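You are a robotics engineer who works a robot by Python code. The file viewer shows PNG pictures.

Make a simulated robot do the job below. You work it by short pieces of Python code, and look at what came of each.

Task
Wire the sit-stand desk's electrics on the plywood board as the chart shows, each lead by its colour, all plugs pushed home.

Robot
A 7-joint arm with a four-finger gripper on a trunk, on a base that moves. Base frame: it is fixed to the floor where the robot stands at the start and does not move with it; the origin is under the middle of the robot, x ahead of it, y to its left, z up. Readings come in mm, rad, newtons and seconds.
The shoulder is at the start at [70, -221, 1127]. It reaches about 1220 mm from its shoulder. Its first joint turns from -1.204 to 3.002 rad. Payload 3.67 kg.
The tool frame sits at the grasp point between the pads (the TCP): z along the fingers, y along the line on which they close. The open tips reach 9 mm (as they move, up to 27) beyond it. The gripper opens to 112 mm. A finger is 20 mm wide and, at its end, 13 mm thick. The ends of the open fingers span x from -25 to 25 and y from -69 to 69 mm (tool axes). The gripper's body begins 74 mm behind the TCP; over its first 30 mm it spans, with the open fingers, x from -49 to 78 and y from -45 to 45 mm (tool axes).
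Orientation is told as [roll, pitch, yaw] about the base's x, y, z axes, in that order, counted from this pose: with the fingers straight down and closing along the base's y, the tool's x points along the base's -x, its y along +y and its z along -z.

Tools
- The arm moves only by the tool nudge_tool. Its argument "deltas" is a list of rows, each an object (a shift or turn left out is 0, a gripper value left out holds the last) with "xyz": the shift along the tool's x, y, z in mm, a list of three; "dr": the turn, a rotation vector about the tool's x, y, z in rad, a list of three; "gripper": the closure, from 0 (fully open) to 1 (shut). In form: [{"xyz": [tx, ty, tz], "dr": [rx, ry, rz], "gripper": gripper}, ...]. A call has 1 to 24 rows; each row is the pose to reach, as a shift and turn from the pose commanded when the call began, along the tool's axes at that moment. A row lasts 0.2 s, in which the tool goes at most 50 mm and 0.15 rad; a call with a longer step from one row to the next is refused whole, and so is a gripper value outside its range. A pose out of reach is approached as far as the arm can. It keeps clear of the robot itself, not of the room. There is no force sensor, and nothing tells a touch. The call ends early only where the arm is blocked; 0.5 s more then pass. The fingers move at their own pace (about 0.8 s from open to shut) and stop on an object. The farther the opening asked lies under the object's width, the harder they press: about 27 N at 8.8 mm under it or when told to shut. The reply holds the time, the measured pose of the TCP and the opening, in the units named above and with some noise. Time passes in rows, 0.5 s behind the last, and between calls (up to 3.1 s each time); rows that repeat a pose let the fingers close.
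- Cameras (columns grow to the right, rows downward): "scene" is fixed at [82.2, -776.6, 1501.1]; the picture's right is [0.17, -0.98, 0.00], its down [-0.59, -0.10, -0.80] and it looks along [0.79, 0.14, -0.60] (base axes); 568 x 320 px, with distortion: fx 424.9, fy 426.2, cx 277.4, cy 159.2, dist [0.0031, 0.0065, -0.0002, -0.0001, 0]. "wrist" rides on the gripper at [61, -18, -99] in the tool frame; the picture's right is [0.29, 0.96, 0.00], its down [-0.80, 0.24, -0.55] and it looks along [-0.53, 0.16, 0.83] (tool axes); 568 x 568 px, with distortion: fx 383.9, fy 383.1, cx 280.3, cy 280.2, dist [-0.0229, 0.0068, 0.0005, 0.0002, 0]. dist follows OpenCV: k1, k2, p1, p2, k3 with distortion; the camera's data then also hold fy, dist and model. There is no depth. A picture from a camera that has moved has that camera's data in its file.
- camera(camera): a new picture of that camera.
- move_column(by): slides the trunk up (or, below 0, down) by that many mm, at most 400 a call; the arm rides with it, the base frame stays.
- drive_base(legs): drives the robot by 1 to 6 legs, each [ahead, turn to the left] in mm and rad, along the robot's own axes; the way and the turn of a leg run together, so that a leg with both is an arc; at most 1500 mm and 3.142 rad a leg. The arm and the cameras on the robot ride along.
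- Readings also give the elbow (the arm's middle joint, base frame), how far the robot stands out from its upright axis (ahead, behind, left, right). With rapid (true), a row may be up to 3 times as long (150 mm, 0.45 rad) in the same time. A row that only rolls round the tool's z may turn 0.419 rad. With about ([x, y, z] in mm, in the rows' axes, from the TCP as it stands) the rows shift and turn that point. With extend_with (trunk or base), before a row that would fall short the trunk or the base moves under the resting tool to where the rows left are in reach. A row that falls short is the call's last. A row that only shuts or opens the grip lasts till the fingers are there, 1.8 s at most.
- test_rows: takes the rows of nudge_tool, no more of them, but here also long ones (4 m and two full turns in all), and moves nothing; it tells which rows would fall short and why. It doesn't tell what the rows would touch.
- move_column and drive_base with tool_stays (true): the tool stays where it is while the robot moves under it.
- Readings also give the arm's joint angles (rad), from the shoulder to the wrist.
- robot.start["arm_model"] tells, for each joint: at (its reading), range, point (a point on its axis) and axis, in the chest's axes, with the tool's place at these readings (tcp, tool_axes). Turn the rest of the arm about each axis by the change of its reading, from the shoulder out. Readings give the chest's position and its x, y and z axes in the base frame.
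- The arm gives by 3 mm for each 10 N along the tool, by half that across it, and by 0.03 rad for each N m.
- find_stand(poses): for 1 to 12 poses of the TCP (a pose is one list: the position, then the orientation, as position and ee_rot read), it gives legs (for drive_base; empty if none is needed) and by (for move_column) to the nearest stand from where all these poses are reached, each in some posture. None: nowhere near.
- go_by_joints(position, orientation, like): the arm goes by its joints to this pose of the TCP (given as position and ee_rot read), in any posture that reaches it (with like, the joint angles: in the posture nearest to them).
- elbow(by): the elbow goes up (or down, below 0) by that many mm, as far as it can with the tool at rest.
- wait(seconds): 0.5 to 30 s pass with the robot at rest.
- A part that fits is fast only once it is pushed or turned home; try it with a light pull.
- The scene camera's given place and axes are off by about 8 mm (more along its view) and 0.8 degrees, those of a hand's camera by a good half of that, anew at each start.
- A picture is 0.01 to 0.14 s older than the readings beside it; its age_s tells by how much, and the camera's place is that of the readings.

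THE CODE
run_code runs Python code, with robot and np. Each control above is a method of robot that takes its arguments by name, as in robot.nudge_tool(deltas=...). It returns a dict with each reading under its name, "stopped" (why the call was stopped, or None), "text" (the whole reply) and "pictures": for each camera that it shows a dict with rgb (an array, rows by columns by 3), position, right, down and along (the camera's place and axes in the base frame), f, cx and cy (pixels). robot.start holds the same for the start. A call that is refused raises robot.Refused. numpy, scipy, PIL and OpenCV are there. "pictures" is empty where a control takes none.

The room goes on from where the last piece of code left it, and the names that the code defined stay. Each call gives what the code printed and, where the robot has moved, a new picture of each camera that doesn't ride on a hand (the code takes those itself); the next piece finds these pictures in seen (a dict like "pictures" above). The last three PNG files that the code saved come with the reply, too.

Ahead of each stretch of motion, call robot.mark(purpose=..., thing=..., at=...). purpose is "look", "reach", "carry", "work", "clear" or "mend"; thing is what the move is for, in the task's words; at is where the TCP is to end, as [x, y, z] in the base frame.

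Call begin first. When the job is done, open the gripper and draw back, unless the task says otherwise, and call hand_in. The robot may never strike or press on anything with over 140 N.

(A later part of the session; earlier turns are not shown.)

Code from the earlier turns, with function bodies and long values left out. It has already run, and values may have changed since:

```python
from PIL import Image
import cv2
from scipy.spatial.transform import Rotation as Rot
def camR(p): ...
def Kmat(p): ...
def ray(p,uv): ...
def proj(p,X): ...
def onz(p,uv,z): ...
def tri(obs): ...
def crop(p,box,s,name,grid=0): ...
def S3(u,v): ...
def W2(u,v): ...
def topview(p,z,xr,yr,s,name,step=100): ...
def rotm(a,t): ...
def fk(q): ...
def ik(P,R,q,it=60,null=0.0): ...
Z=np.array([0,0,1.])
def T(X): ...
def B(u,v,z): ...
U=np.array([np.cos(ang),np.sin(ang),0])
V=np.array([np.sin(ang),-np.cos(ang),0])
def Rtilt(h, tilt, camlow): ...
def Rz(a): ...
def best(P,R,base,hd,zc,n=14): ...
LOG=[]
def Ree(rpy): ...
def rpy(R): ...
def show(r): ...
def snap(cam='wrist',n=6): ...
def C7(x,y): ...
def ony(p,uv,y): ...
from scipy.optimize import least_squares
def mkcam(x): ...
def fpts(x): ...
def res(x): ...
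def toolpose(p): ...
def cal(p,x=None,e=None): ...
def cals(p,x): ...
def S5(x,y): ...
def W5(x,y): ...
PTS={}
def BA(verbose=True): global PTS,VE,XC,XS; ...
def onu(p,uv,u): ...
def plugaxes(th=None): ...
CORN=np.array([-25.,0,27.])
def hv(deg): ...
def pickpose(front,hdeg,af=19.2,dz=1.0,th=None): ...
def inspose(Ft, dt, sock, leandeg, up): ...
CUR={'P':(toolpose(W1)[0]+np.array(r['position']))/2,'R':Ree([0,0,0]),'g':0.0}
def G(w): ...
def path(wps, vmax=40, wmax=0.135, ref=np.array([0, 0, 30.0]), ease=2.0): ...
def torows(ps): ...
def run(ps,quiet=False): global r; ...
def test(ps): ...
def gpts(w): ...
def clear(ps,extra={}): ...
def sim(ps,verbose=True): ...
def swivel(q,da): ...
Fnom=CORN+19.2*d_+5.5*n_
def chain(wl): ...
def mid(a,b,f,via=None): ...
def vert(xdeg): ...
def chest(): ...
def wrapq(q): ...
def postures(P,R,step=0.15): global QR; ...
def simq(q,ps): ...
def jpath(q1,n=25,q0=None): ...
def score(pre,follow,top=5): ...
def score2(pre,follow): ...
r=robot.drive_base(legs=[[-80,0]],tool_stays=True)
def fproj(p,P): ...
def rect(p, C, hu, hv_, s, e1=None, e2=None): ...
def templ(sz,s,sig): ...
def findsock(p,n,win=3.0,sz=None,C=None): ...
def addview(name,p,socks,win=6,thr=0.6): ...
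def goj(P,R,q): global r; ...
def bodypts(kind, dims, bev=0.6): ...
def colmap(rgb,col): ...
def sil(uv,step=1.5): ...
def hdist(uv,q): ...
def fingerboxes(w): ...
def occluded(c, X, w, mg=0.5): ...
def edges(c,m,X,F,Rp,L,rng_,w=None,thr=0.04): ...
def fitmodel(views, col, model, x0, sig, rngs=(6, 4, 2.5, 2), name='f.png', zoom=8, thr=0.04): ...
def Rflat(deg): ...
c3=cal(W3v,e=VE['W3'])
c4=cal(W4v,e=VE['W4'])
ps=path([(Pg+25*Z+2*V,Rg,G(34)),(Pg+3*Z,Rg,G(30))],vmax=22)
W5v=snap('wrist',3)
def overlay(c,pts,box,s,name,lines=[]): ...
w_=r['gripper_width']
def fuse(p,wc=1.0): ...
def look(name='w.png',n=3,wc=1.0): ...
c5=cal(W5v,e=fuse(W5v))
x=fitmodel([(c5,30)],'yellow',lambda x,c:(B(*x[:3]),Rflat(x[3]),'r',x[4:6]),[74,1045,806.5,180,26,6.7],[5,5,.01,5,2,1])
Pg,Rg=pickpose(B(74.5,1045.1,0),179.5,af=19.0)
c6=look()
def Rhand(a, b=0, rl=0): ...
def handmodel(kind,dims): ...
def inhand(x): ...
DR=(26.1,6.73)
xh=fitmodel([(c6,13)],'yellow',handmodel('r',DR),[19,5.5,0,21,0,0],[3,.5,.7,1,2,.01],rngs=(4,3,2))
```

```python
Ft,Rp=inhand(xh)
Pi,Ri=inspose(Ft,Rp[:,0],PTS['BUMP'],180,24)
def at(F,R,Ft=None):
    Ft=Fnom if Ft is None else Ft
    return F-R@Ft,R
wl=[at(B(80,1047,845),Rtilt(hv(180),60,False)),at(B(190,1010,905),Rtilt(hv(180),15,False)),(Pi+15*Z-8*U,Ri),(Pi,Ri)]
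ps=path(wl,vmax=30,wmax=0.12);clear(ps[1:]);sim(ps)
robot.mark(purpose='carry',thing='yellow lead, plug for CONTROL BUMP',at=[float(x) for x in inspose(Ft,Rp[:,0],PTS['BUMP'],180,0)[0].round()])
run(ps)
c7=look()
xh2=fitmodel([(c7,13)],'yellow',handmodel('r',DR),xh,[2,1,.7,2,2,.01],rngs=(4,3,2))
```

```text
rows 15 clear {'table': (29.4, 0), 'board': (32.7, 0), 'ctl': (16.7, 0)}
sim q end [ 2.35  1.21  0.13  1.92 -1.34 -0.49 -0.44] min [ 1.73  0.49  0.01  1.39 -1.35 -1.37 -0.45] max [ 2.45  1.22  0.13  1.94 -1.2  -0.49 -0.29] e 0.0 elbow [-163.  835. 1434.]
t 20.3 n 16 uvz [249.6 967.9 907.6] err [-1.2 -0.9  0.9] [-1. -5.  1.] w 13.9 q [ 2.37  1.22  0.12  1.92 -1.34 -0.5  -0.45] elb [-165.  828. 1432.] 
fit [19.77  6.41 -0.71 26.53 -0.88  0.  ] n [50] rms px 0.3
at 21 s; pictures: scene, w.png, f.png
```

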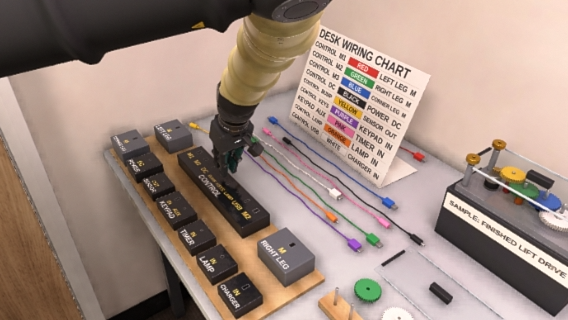

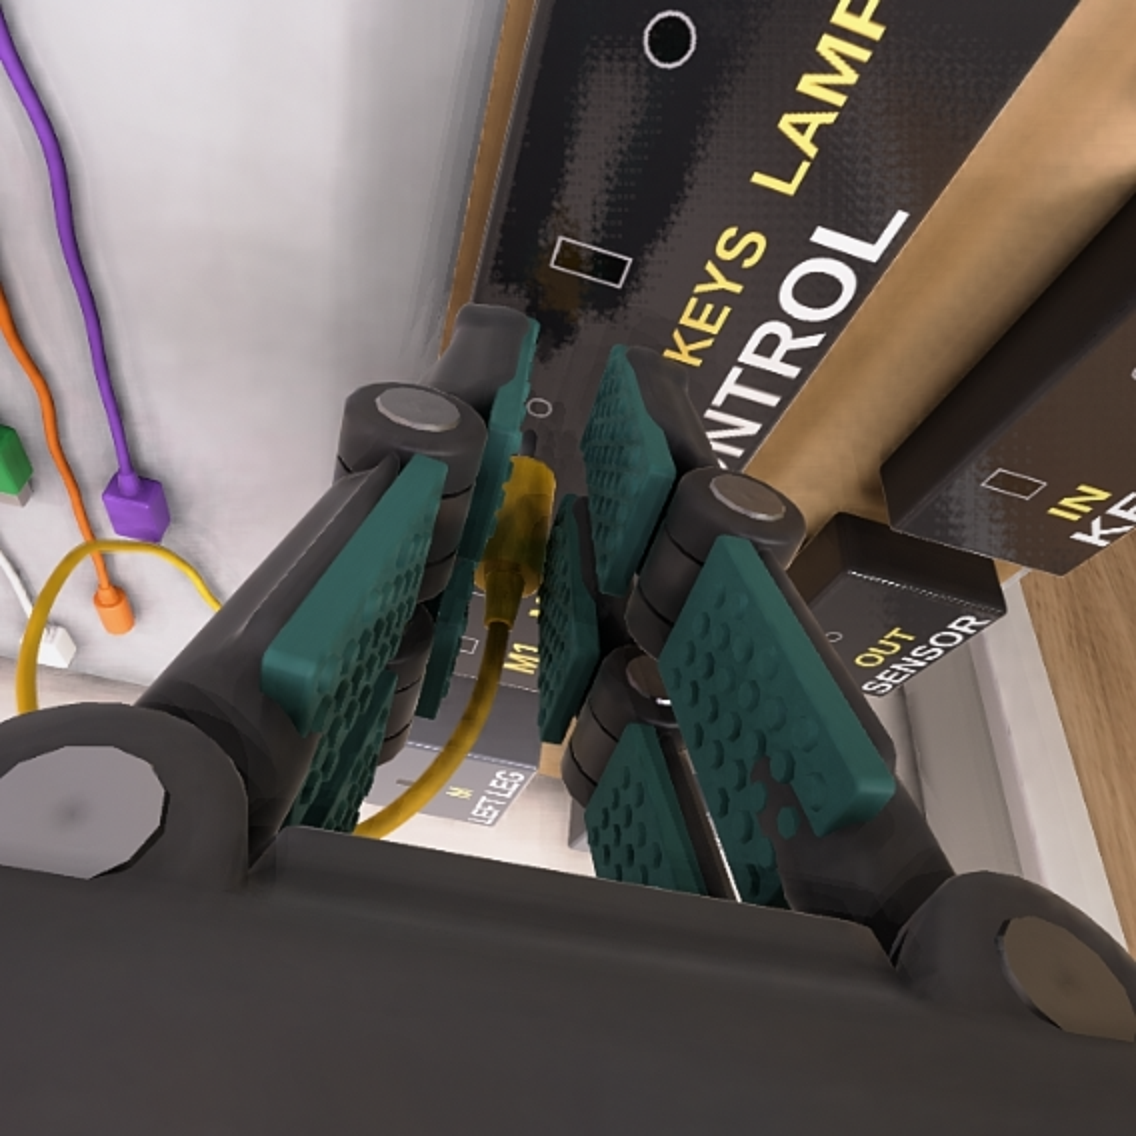

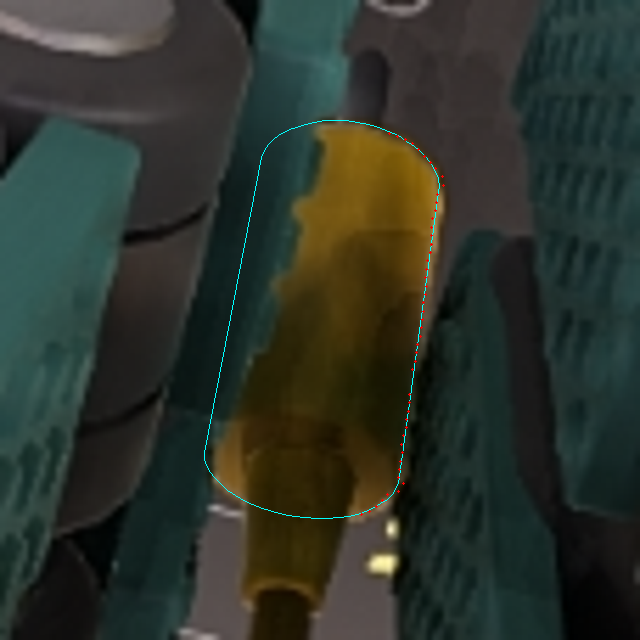

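```python
addview('W7',c7['raw'],['BUMP','KEYS','CLAMP','KIN','SENSOR','M1'],3,.55)
addview('W5',W5v,['M2'],3,.45)
BA()
def pnp(c,socks,win=2.5,thr=.55,verbose=True):
    # refine the tool pose of a picture from the sockets that it shows
    e0=np.r_[c['Pt']-toolpose(c['raw'])[0],Rot.from_matrix(c['Rt']@toolpose(c['raw'])[1].T).as_rotvec()];c=dict(c,**{k:v for k,v in cal(c['raw'],e=e0).items()});ob={}
    for n in socks:
        f=findsock(c,n,win)
        if f and f[1]>thr:ob[n]=f[0]
    if not ob: print('no sockets');return c
    def f(e):
        cc=cal(c['raw'],e=e);return np.r_[np.concatenate([(fproj(cc,PTS[n])-o)/.35 for n,o in ob.items()]),(e-e0)[:3]/.5,(e-e0)[3:]/.0015]
    s=least_squares(f,e0,x_scale=[1,1,1,.002,.002,.002],loss='soft_l1');o=dict(c,**cal(c['raw'],e=s.x));o['ob']=ob
    if verbose:print('pnp',list(ob),'shift',T((s.x-e0)[:3]).round(2),(T((s.x-e0)[3:])*1000).round(1),'res',(s.fun[:-6]*.35).round(1))
    return o
c7=pnp(c7,['BUMP','KEYS','CLAMP','KIN','SENSOR','M1'])
c6=dict(c6,**cal(c6['raw'],e=np.r_[c6['Pt']-toolpose(c6['raw'])[0],Rot.from_matrix(c6['Rt']@toolpose(c6['raw'])[1].T).as_rotvec()]))
xh=fitmodel([(c6,13)],'yellow',handmodel('r',DR),[19,5.5,0,21,0,0],[3,.4,.7,.3,2,.01],rngs=(4,3,2))
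Ft,Rp=inhand(xh)
def axisline(c,Ft,Rp,ts): return [c['Pt']+c['Rt']@(Ft+t*Rp[:,0]) for t in ts]
overlay(c6,axisline(c6,Ft,Rp,[12,14,16]),(235,190,300,300),8,'o1.png')
overlay(c7,axisline(c7,Ft,Rp,[12,14,16,24])+[PTS['BUMP']],(235,190,300,300),8,'o2.png')
Image.fromarray(np.hstack([np.array(Image.open('o1.png')),np.array(Image.open('o2.png'))])).save('o.png')
print('tip',T(axisline(c7,Ft,Rp,[14])[0]-PTS['BUMP']),'axis',T(c7['Rt']@Rp[:,0]))
```

```text
W7 BUMP -- 0.46
W7 KEYS 0.75 [ 1.94 -1.16]
W7 CLAMP 0.81 [ 1.65 -1.38]
W7 KIN 0.8 [ 2.31 -2.35]
W7 SENSOR 0.6 [ 2.93 -1.88]
W7 M1 -- 0.18
W5 M2 0.52 [ 1.01 -0.78]
XC [ 0.726  3.298 -2.072 -0.007 -0.003  0.006] XS [-0.586  4.28  -1.578  0.008 -0.007 -0.011] fing [ 24.769   5.289   8.777 -35.998  56.385] rms 0.42911014462310154
W0 [0.314 0.042 0.217] [-0.064 -0.187 -0.419]
W1 [-0.26  -0.823  0.552] [-0.403  0.135  0.223]
W3 [-0.007  1.045  0.035] [0.351 0.066 0.115]
W2 [ 0.031  1.002 -0.078] [ 0.226 -0.088 -0.026]
W4 [ 0.117 -0.001 -0.249] [-0.023 -0.139 -0.011]
W7 [ 0.018 -0.518 -0.596] [-0.157 -0.106  0.171]
W5 [-0.204 -0.601  0.13 ] [0.028 0.008 0.079]
AUX [229.4 845.  838. ]
BUMP [279.  968.6 847.8]
CHARGER [-35.7 844.4 838. ]
CLAMP [199.  968.4 847.8]
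DC [318.9 968.8 847.8]
KEYS [239.  968.5 847.8]
KIN [269.3 845.2 838. ]
LAMP [ 54.8 845.  837.9]
LLEG [533.5 969.3 857.3]
M1 [398.9 969.2 847.8]
M2 [119.  968.1 847.9]
M3 [359.2 968.8 847.9]
POWER [440.4 847.5 849.3]
RLEG [-15.8 968.  857.3]
SENSOR [354.5 845.5 838. ]
TIMER [144.5 844.9 838. ]
USB [159.  968.3 847.8]
bL [ 477.1 1263.1  807. ]
gL [ 411.3 1147.9  810.2]
kL [ 358.8 1229.8  805.7]
oL [ 523.7 1128.5  803.6]
oR [  34.8 1122.7  807.7]
piL [ 434.3 1209.9  808.1]
puL [ 426.5 1099.9  806.6]
wL [ 579.  1172.1  806.6]
yL [ 570.9 1035.   808.1]
yR [  88.  1044.3  807.4]
pnp ['KEYS', 'CLAMP', 'KIN', 'SENSOR'] shift [-1.16  0.82  0.54] [0.8 0.2 0.5] res [-0.  -0.  -0.1 -0.1  0.   0.1  0.1  0.1]
fit [19.1   5.98 -0.4  21.08  0.53 -0.  ] n [50] rms px 0.46
tip [-3.302  1.174 10.945] axis [-0.001 -0.007 -1.   ]
at 21 s; pictures: o1.png, o2.png, o.png
```

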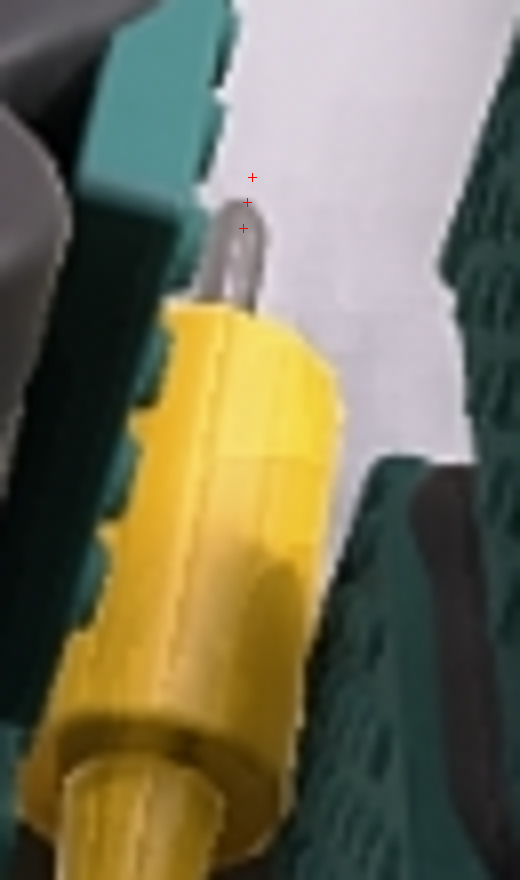

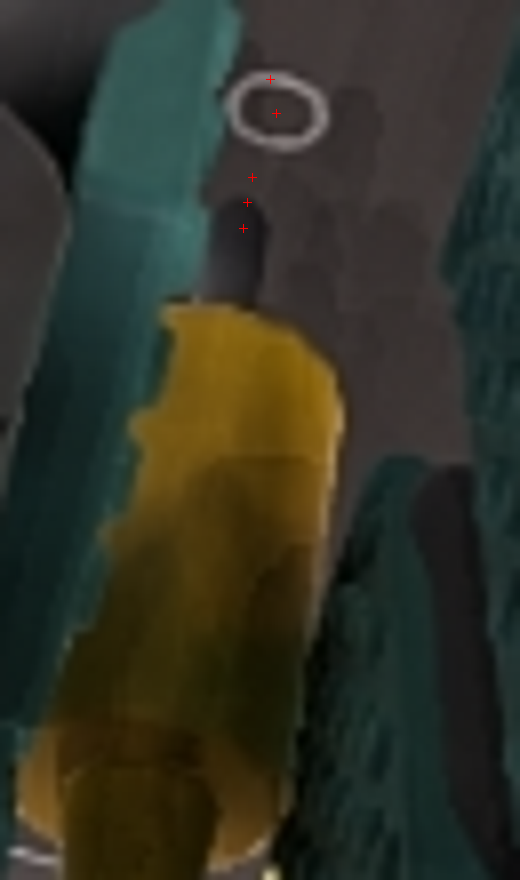

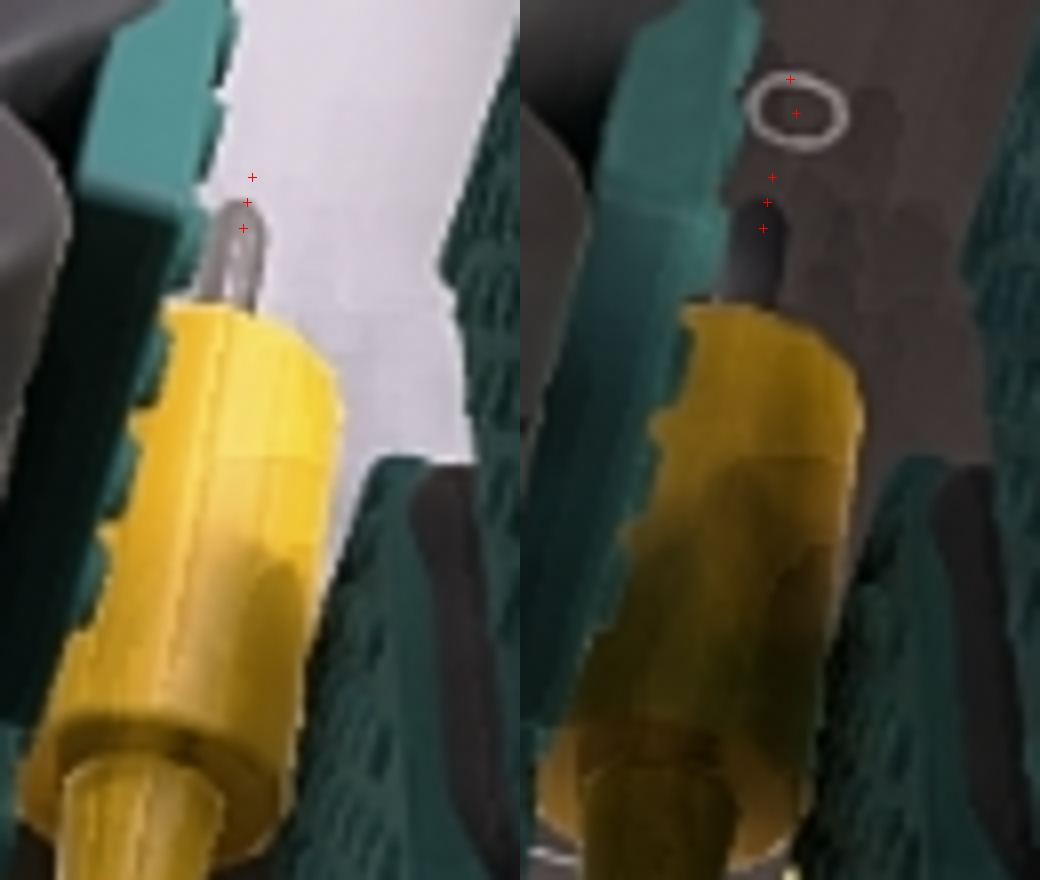

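```python
def shift(dP,dR=None,about=None,g=None):
    R=CUR['R'];P=CUR['P']
    if dR is not None:
        Rn=Rot.from_rotvec(dR).as_matrix()@R;P=P+R@about-Rn@about;R=Rn
    return P+dP,R,CUR['g'] if g is None else g
def tipoff(c,sock,pin,Ft_=None,Rp_=None):
    Ft_=Ft if Ft_ is None else Ft_;Rp_=Rp if Rp_ is None else Rp_
    X=c['Pt']+c['Rt']@(Ft_+pin*Rp_[:,0])-PTS[sock];ax=c['Rt']@Rp_[:,0];print('tip',T(X).round(2),'axis',T(ax).round(3));return X,ax
xh[2]-=0.25;Ft,Rp=inhand(xh)
X,ax=tipoff(c7,'BUMP',14)
robot.mark(purpose='work',thing='yellow plug into CONTROL BUMP',at=[float(x) for x in (CUR['P']-X-14*Z).round()])
run(path([shift(-X+2.5*Z)],vmax=6,ease=1))
c8=pnp(look(),['BUMP','KEYS','CLAMP','KIN','SENSOR'])
X,ax=tipoff(c8,'BUMP',14)
overlay(c8,axisline(c8,Ft,Rp,[14,14+X[2]])+[PTS['BUMP']],(235,180,300,260),10,'o.png')
```

```text
tip [-3.3   1.42 10.95] axis [-0.001 -0.007 -1.   ]
t 21.4 n 3 uvz [255.  967.3 898.1] err [ 0.9  0.  -0.2] [-0.  2.  2.] w 13.9 q [ 2.33  1.2   0.14  1.92 -1.34 -0.47 -0.44] elb [-156.  836. 1431.] 
pnp ['KEYS', 'KIN'] shift [-1.1   0.27  0.07] [ 0.7 -0.1 -0. ] res [-0.  -0.2  0.1  0.2]
tip [ 2.29 -0.27  1.53] axis [ 0.007 -0.005 -1.   ]
at 21 s; pictures: scene, w.png, o.png
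```

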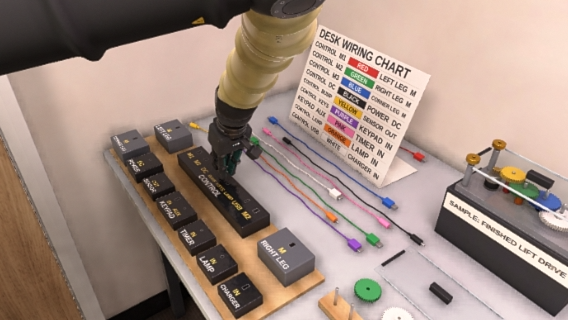

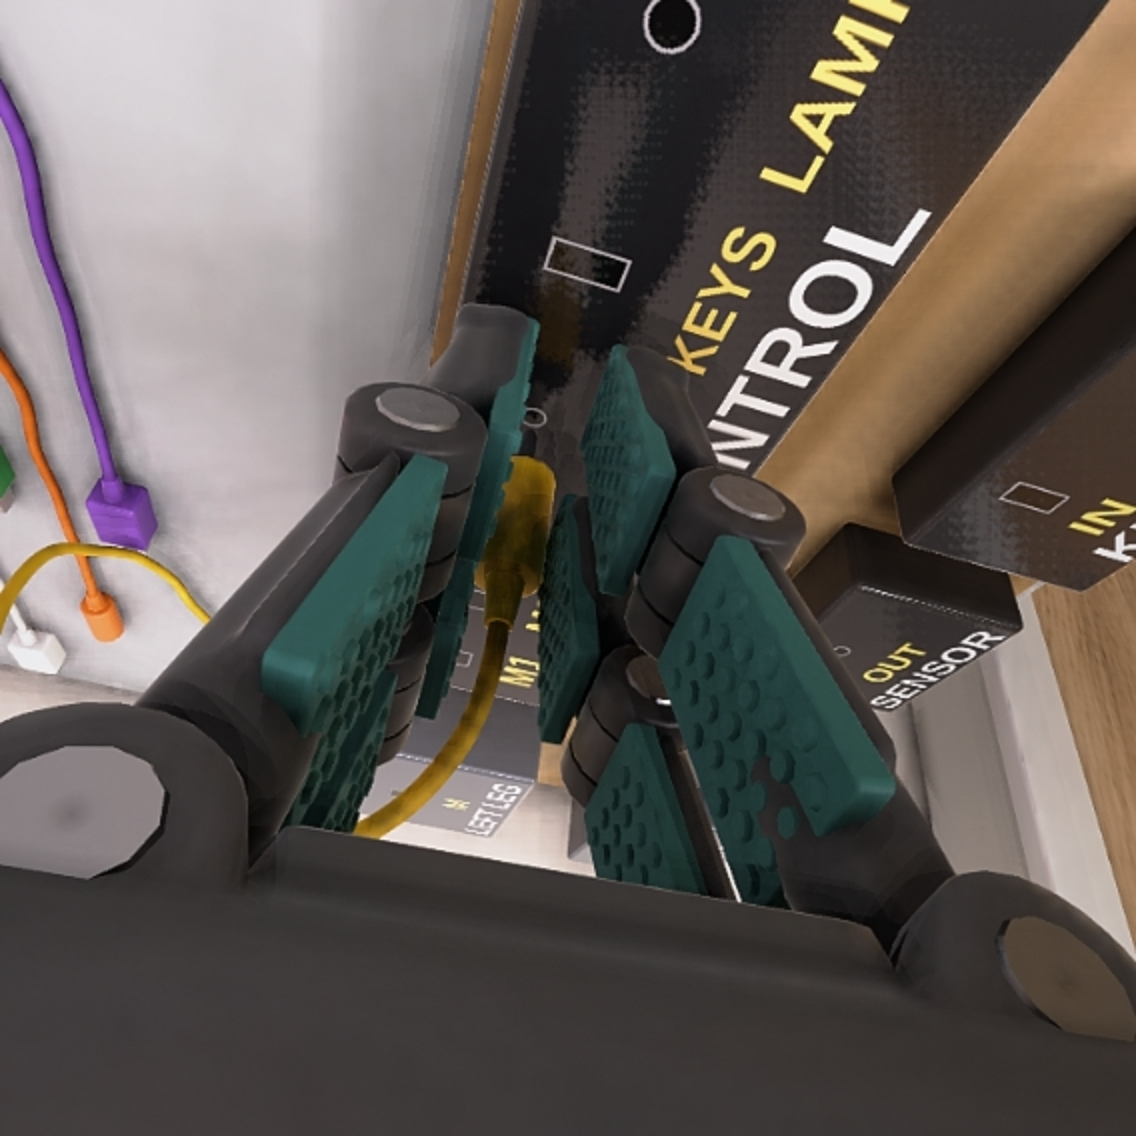

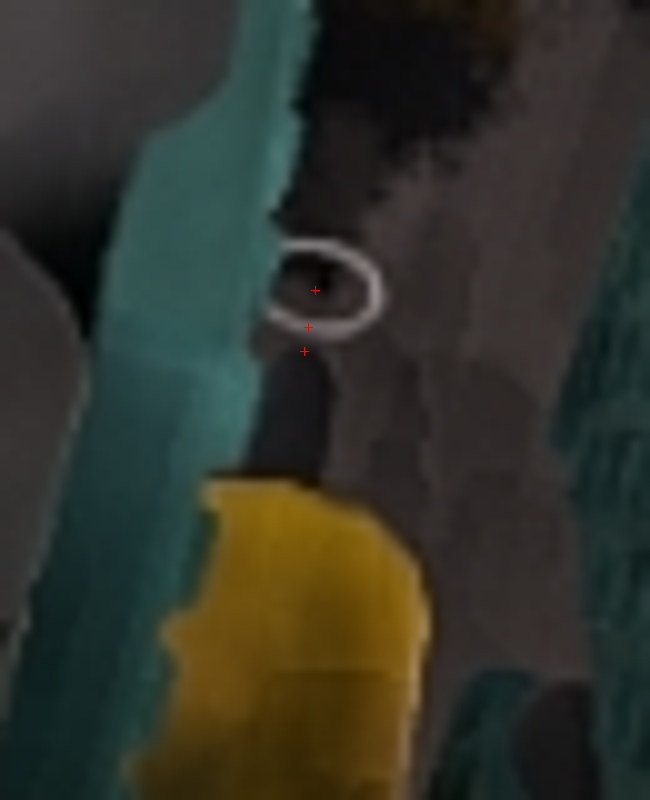

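```python
def fkerr(L):
    P,R,g,rr=L;Rb=np.array(rr['chest axes']).T;c=np.array(rr['chest position']);p,Rf,_,_=fk(np.array(rr['joint angles']))
    return T(c+Rb@p-P).round(1),(T(Rot.from_matrix(Rb@Rf@R.T).as_rotvec())*1000).round(1),T(np.array(rr['position'])-P).round(1),(T(Rot.from_matrix(Ree(rr['ee_rot'])@R.T).as_rotvec())*1000).round(1),rr['chest position'],rr['joint angles']
run([shift(-X*[1,1,0])])
c9=pnp(look(None),['BUMP','KEYS','CLAMP','KIN','SENSOR'])
X,ax=tipoff(c9,'BUMP',14)
overlay(c9,axisline(c9,Ft,Rp,[14,14+X[2]])+[PTS['BUMP']],(235,180,300,260),10,'o.png')
for L in LOG:print(*fkerr(L))
```

```text
t 22.1 n 1 uvz [252.5 966.9 897.5] err [ 0.7 -0.7 -0.8] [-3.  0. -0.] w 13.9 q [ 2.33  1.2   0.13  1.91 -1.34 -0.47 -0.44] elb [-159.  838. 1431.] 
pnp ['KEYS', 'CLAMP', 'KIN'] shift [-0.99  0.52  0.51] [ 0.9  0.1 -0.2] res [ 0.   0.  -0.  -0.2  0.   0.3]
tip [-0.71  0.33  1.25] axis [ 0.005 -0.003 -1.   ]
[-0.3  0.1  0.4] [ 0.8 -4.8 -1.4] [ 0.2  0.2 -1.4] [ 0.  -3.9  0.9] [324.4, -1.6, 1127.0] [2.295, -0.086, -0.826, 1.929, 0.007, -0.852, -1.241]
[-0.  -1.1  0.7] [-0.1  3.2  0.1] [-1.   0.4 -0.2] [ 0.6  4.3 -0.6] [243.5, -0.5, 1326.9] [1.827, 0.499, -0.014, 1.428, -1.192, -1.429, -0.319]
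[ 0.5 -0.7  0.5] [ 3.5 -0.1 -2.4] [ 0.1  0.1 -0.4] [ 1.4  1.3 -1.9] [244.6, -1.1, 1328.2] [1.714, 0.483, 0.016, 1.367, -1.19, -1.395, -0.297]
[ 0.7 -0.3  0.2] [ 3.1  1.2 -1.4] [-0.5 -0.5  0.2] [ 2.9  2.2 -4.4] [244.5, -1.3, 1328.2] [1.709, 0.48, 0.016, 1.367, -1.196, -1.388, -0.295]
[-1.6 -0.5  1.7] [ 0.8 -5.1  2.5] [-1.2 -0.9  0.9] [-1.2 -4.6  0.7] [243.6, -1.2, 1325.2] [2.367, 1.215, 0.12, 1.92, -1.335, -0.501, -0.447]
[ 1.  -0.6  1. ] [-1.4  0.   4.2] [ 0.9  0.  -0.2] [-0.3  2.4  2. ] [244.1, -1.2, 1325.2] [2.325, 1.197, 0.138, 1.915, -1.337, -0.468, -0.438]
[0.2 1.  0.1] [-3.6  2.3  2.5] [ 0.7 -0.7 -0.8] [-3.1  0.4 -0.1] [244.0, -1.6, 1325.2] [2.33, 1.204, 0.133, 1.913, -1.339, -0.468, -0.443]
at 22 s; pictures: scene, o.png
```

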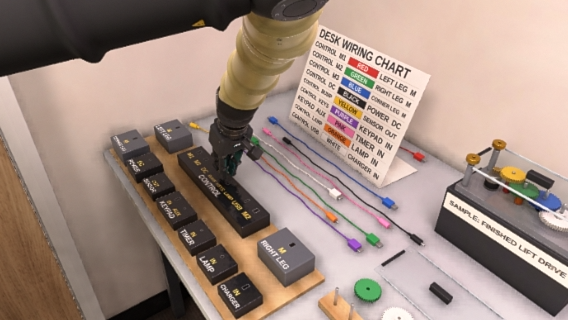

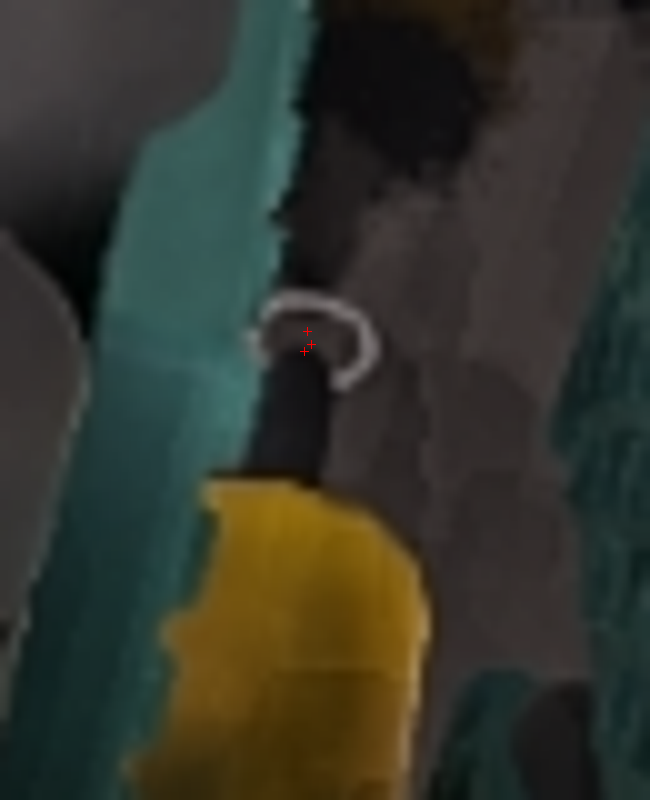

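```python
dxy=-X*[1,1,0]*0.8
run([shift(dxy-1*Z),shift(dxy-3*Z),shift(dxy-5*Z)])
c10=pnp(look(None),['KEYS','CLAMP','KIN','SENSOR'])
X,ax=tipoff(c10,'BUMP',14)
overlay(c10,axisline(c10,Ft,Rp,[14,14+X[2]])+[PTS['BUMP']],(225,190,305,320),8,'o.png')
```

```text
t 23.1 n 3 uvz [253.3 967.4 892.8] err [ 0.9  0.1 -0.5] [-5.  1.  0.] w 13.9 q [ 2.31  1.2   0.13  1.91 -1.34 -0.45 -0.44] elb [-155.  838. 1433.] 
pnp ['KEYS', 'CLAMP', 'KIN'] shift [-0.93 -0.13  0.56] [ 0.8  0.1 -0.1] res [-0.   0.   0.  -0.1  0.1  0.2]
tip [ 0.27 -0.18 -3.7 ] axis [ 0.007 -0.002 -1.   ]
at 23 s; pictures: scene, o.png
```

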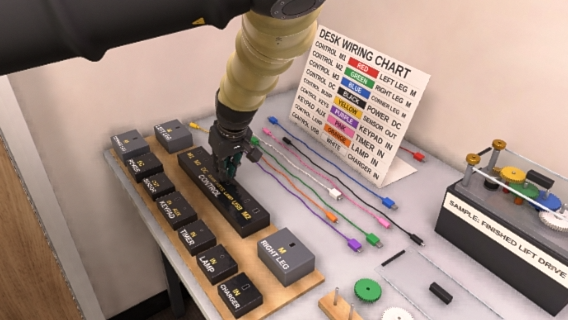

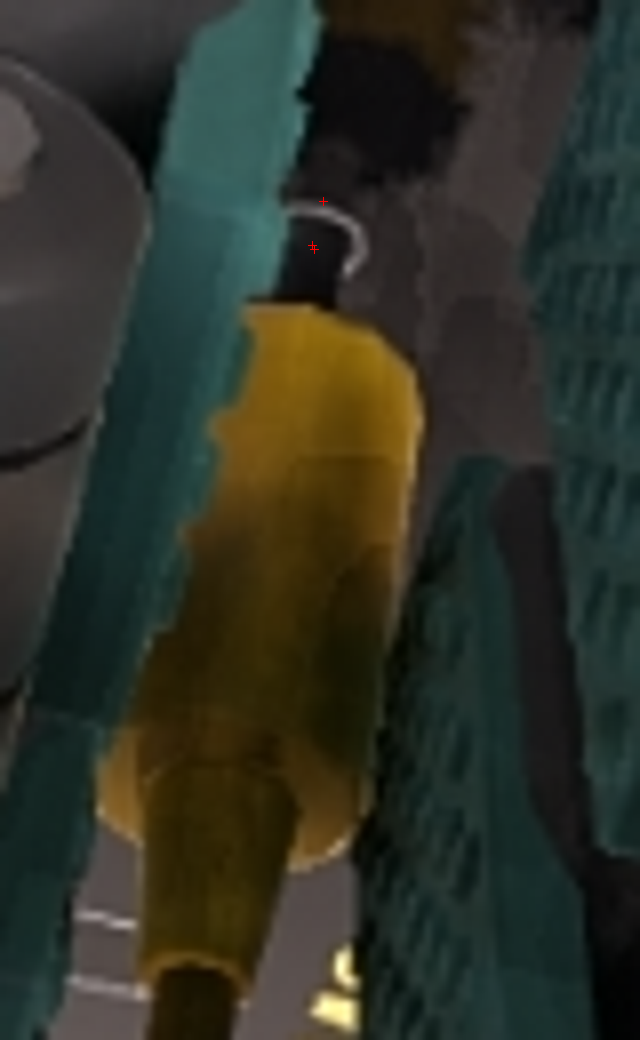

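```python
run([shift(-k*Z) for k in (3,6,9,11.5,13.3)])
c11=pnp(look(),['KEYS','CLAMP','KIN','SENSOR'])
X,ax=tipoff(c11,'BUMP',0)
overlay(c11,axisline(c11,Ft,Rp,[0])+[PTS['BUMP']],(225,150,325,320),6,'o.png')
```

```text
t 24.5 n 5 uvz [253.6 966.8 883.5] err [ 1.2 -0.5  3.5] [-7. 11.  2.] w 13.9 q [ 2.28  1.19  0.15  1.9  -1.34 -0.43 -0.45] elb [-147.  843. 1423.] 
pnp ['CLAMP', 'KIN'] shift [-0.29  0.01  1.67] [ 1.3  0.5 -1.1] res [ 0.  -0.1 -0.1  0.5]
tip [ 1.56 -0.21  1.26] axis [ 0.017  0.    -1.   ]
at 25 s; pictures: scene, w.png, o.png
```

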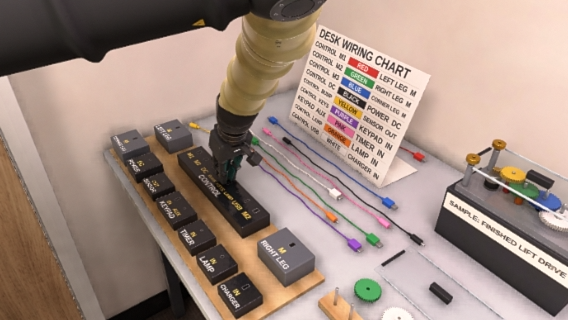

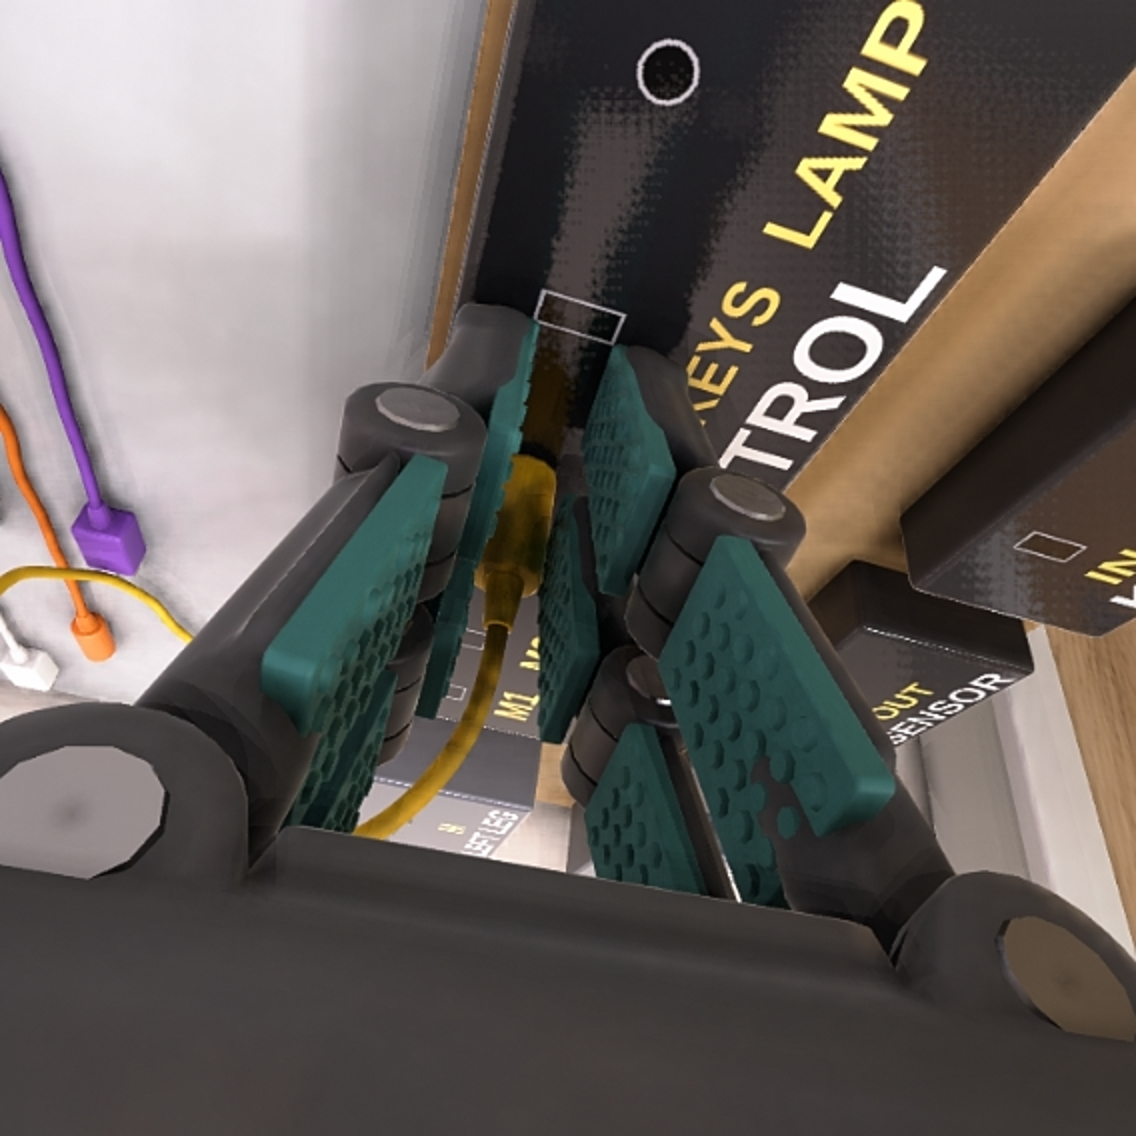

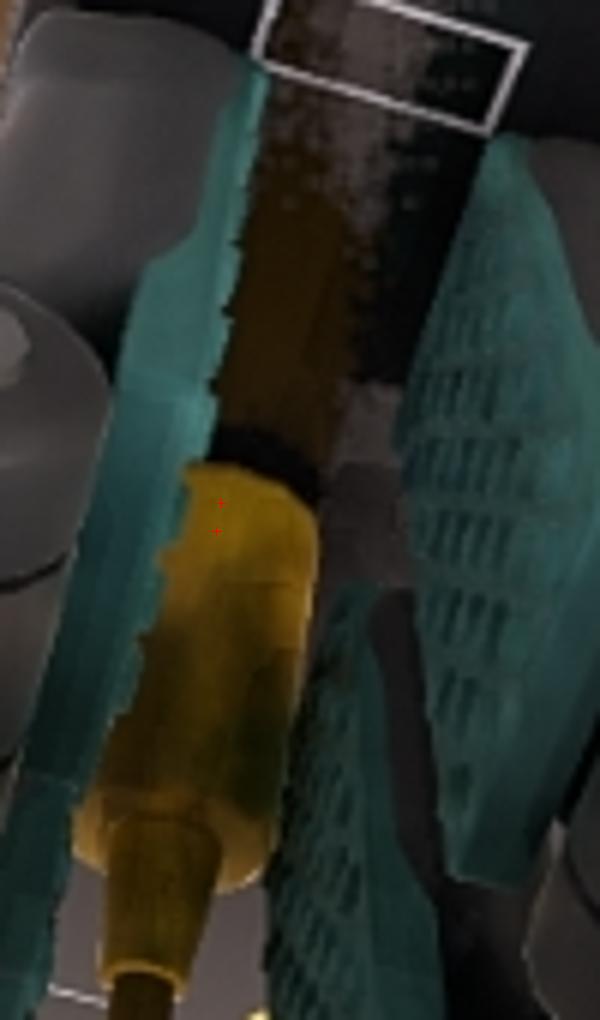

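```python
run([shift(-k*Z) for k in (2,4)])
c12=pnp(look(None),['KEYS','CLAMP','KIN','SENSOR'],thr=.45)
X,ax=tipoff(c12,'BUMP',0)
def side(cs,box,s,name='o.png',gain=1.0):
    Image.fromarray(np.hstack([np.array(Image.fromarray((255*(c['rgb']/255.)**(1/gain)).astype('uint8')).crop(box).resize(((box[2]-box[0])*s,(box[3]-box[1])*s),Image.BICUBIC)) for c in cs])).save(name)
side([c11,c12],(225,150,325,320),6,gain=1.5)
```

```text
t 25.1 n 2 uvz [253.6 966.8 881.5] err [ 1.2 -0.5  5.5] [-5. 11.  2.] w 13.9 q [ 2.27  1.19  0.15  1.9  -1.34 -0.42 -0.44] elb [-147.  842. 1426.] 
pnp ['CLAMP'] shift [0.64 0.32 0.16] [-0.   0.   0.1] res [-0.  0.]
tip [ 2.27 -0.43 -2.83] axis [ 0.015  0.001 -1.   ]
at 25 s; pictures: scene, o.png
```

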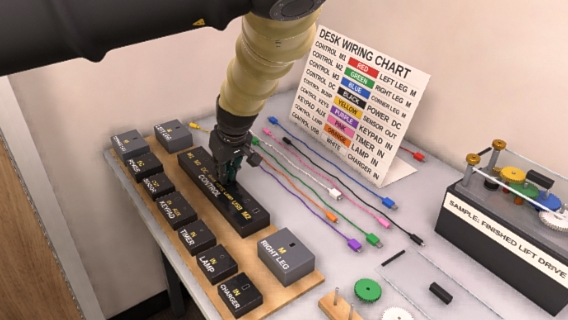

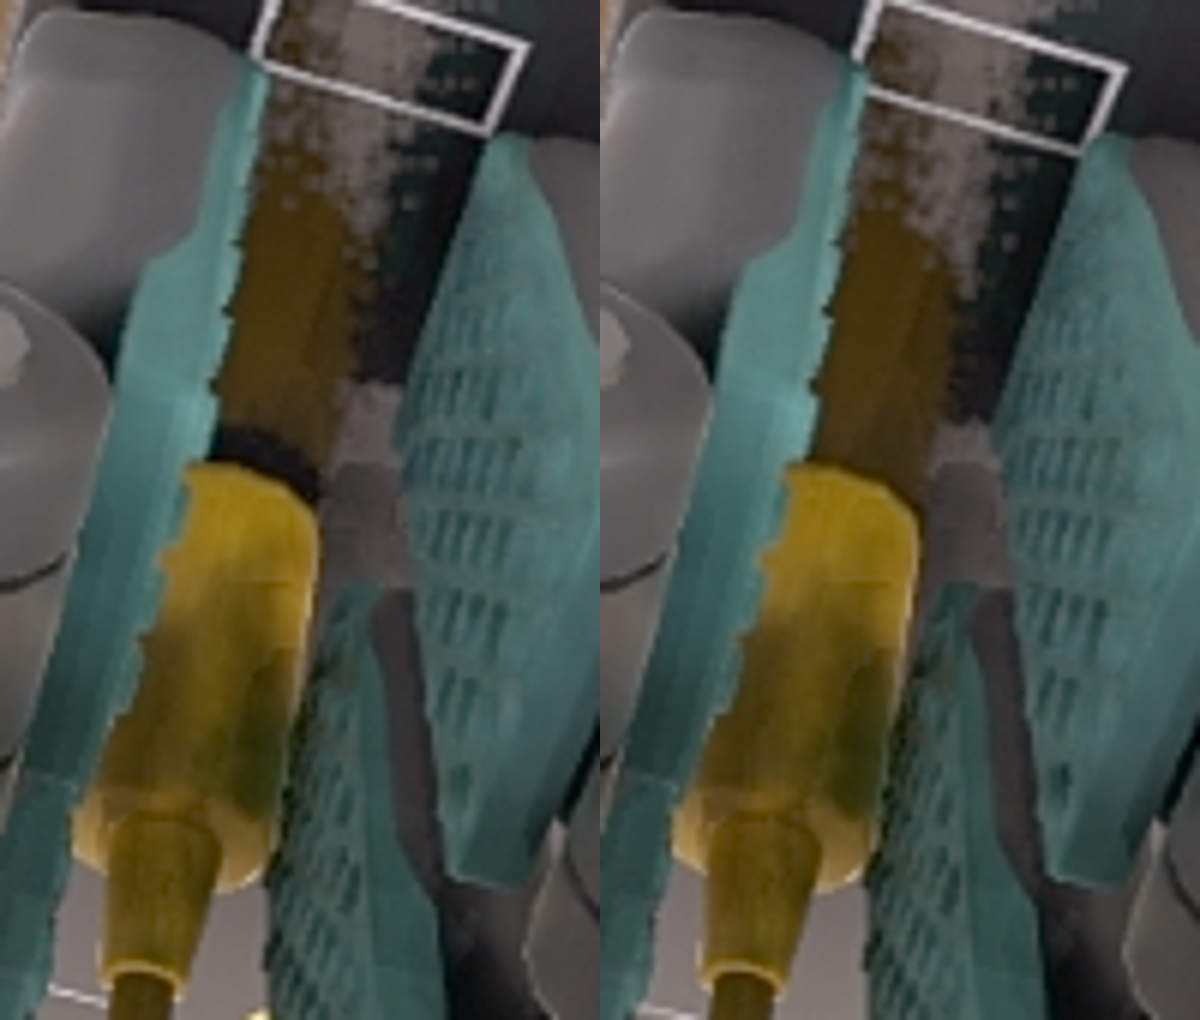

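```python
run([shift(k*Z) for k in (4.5,8.5)])
c13=pnp(look(None),['KEYS','CLAMP','KIN','SENSOR'],thr=.45)
X,ax=tipoff(c13,'BUMP',0)
side([c12,c13],(225,150,325,320),6,gain=1.5)
```

```text
t 25.7 n 2 uvz [253.5 966.9 881.8] err [ 1.1 -0.5 -2.7] [-2.  1. -2.] w 13.9 q [ 2.28  1.18  0.14  1.9  -1.34 -0.43 -0.44] elb [-144.  843. 1430.] 
pnp ['KEYS', 'CLAMP', 'KIN'] shift [-0.47  0.55  0.04] [ 0.5  0.2 -0.6] res [-0.  -0.1  0.  -0.  -0.   0.2]
tip [ 0.88 -0.09 -0.18] axis [ 0.005 -0.004 -1.   ]
at 26 s; pictures: scene, o.png
```

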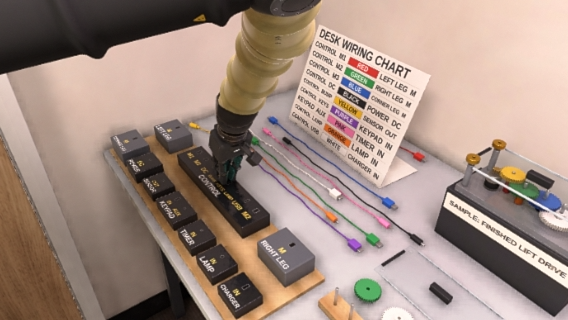

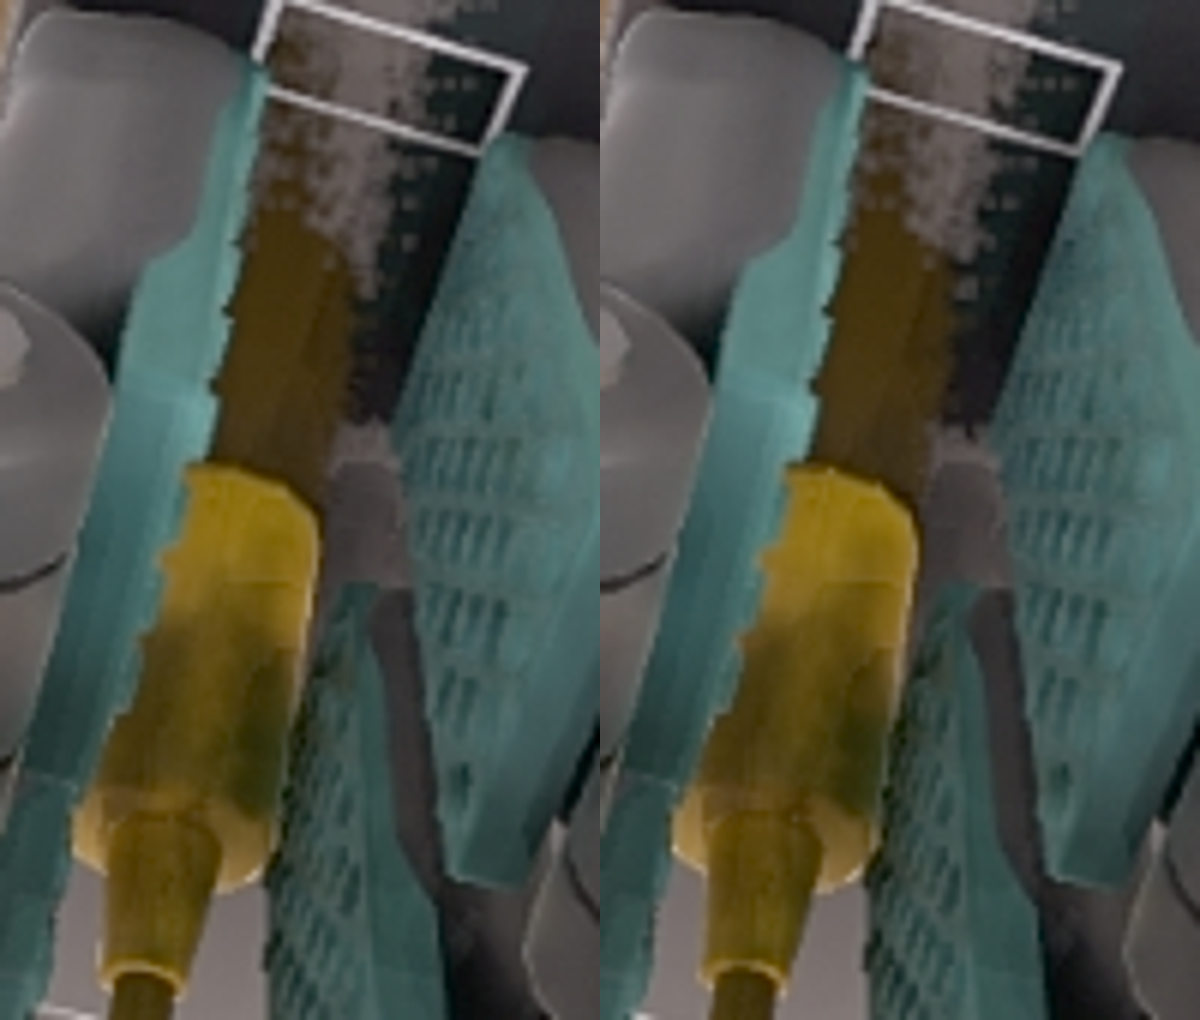

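```python
def release(lean,up=90,back=45,w=30,tilt=None):
    P0,R0=CUR['P'].copy(),CUR['R'].copy();L=hv(lean)
    ps=[(P0-1.5*Z,R0,CUR['g']),(P0-1.5*Z,R0,G(w))]
    sv=dict(CUR);CUR['P']=P0-1.5*Z;CUR['g']=G(w)
    ps+=path([(P0+25*Z+14*L,R0),(P0+up*Z+back*L,R0 if tilt is None else tilt)],vmax=30);CUR.update(sv)
    return ps
ps=release(180,110,30)
robot.mark(purpose='clear',thing='yellow plug in CONTROL BUMP',at=[float(x) for x in ps[-1][0].round()])
run(ps)
c14=look()
def scene(name='s.png',box=(90,60,450,320),s=4,n=3):
    p=cals(snap('scene',n),XS);crop(p,box,s,name,20);return p
S2=scene()
```

```text
t 28.1 n 8 uvz [222.1 965.  992.8] err [-0.3 -2.3 -1.7] [-0.  0. -1.] w 29.9 q [ 2.8   1.23 -0.17  2.   -1.26 -0.62 -0.5 ] elb [-218.  790. 1475.]
at 28 s; pictures: scene, w.png, s.png
```

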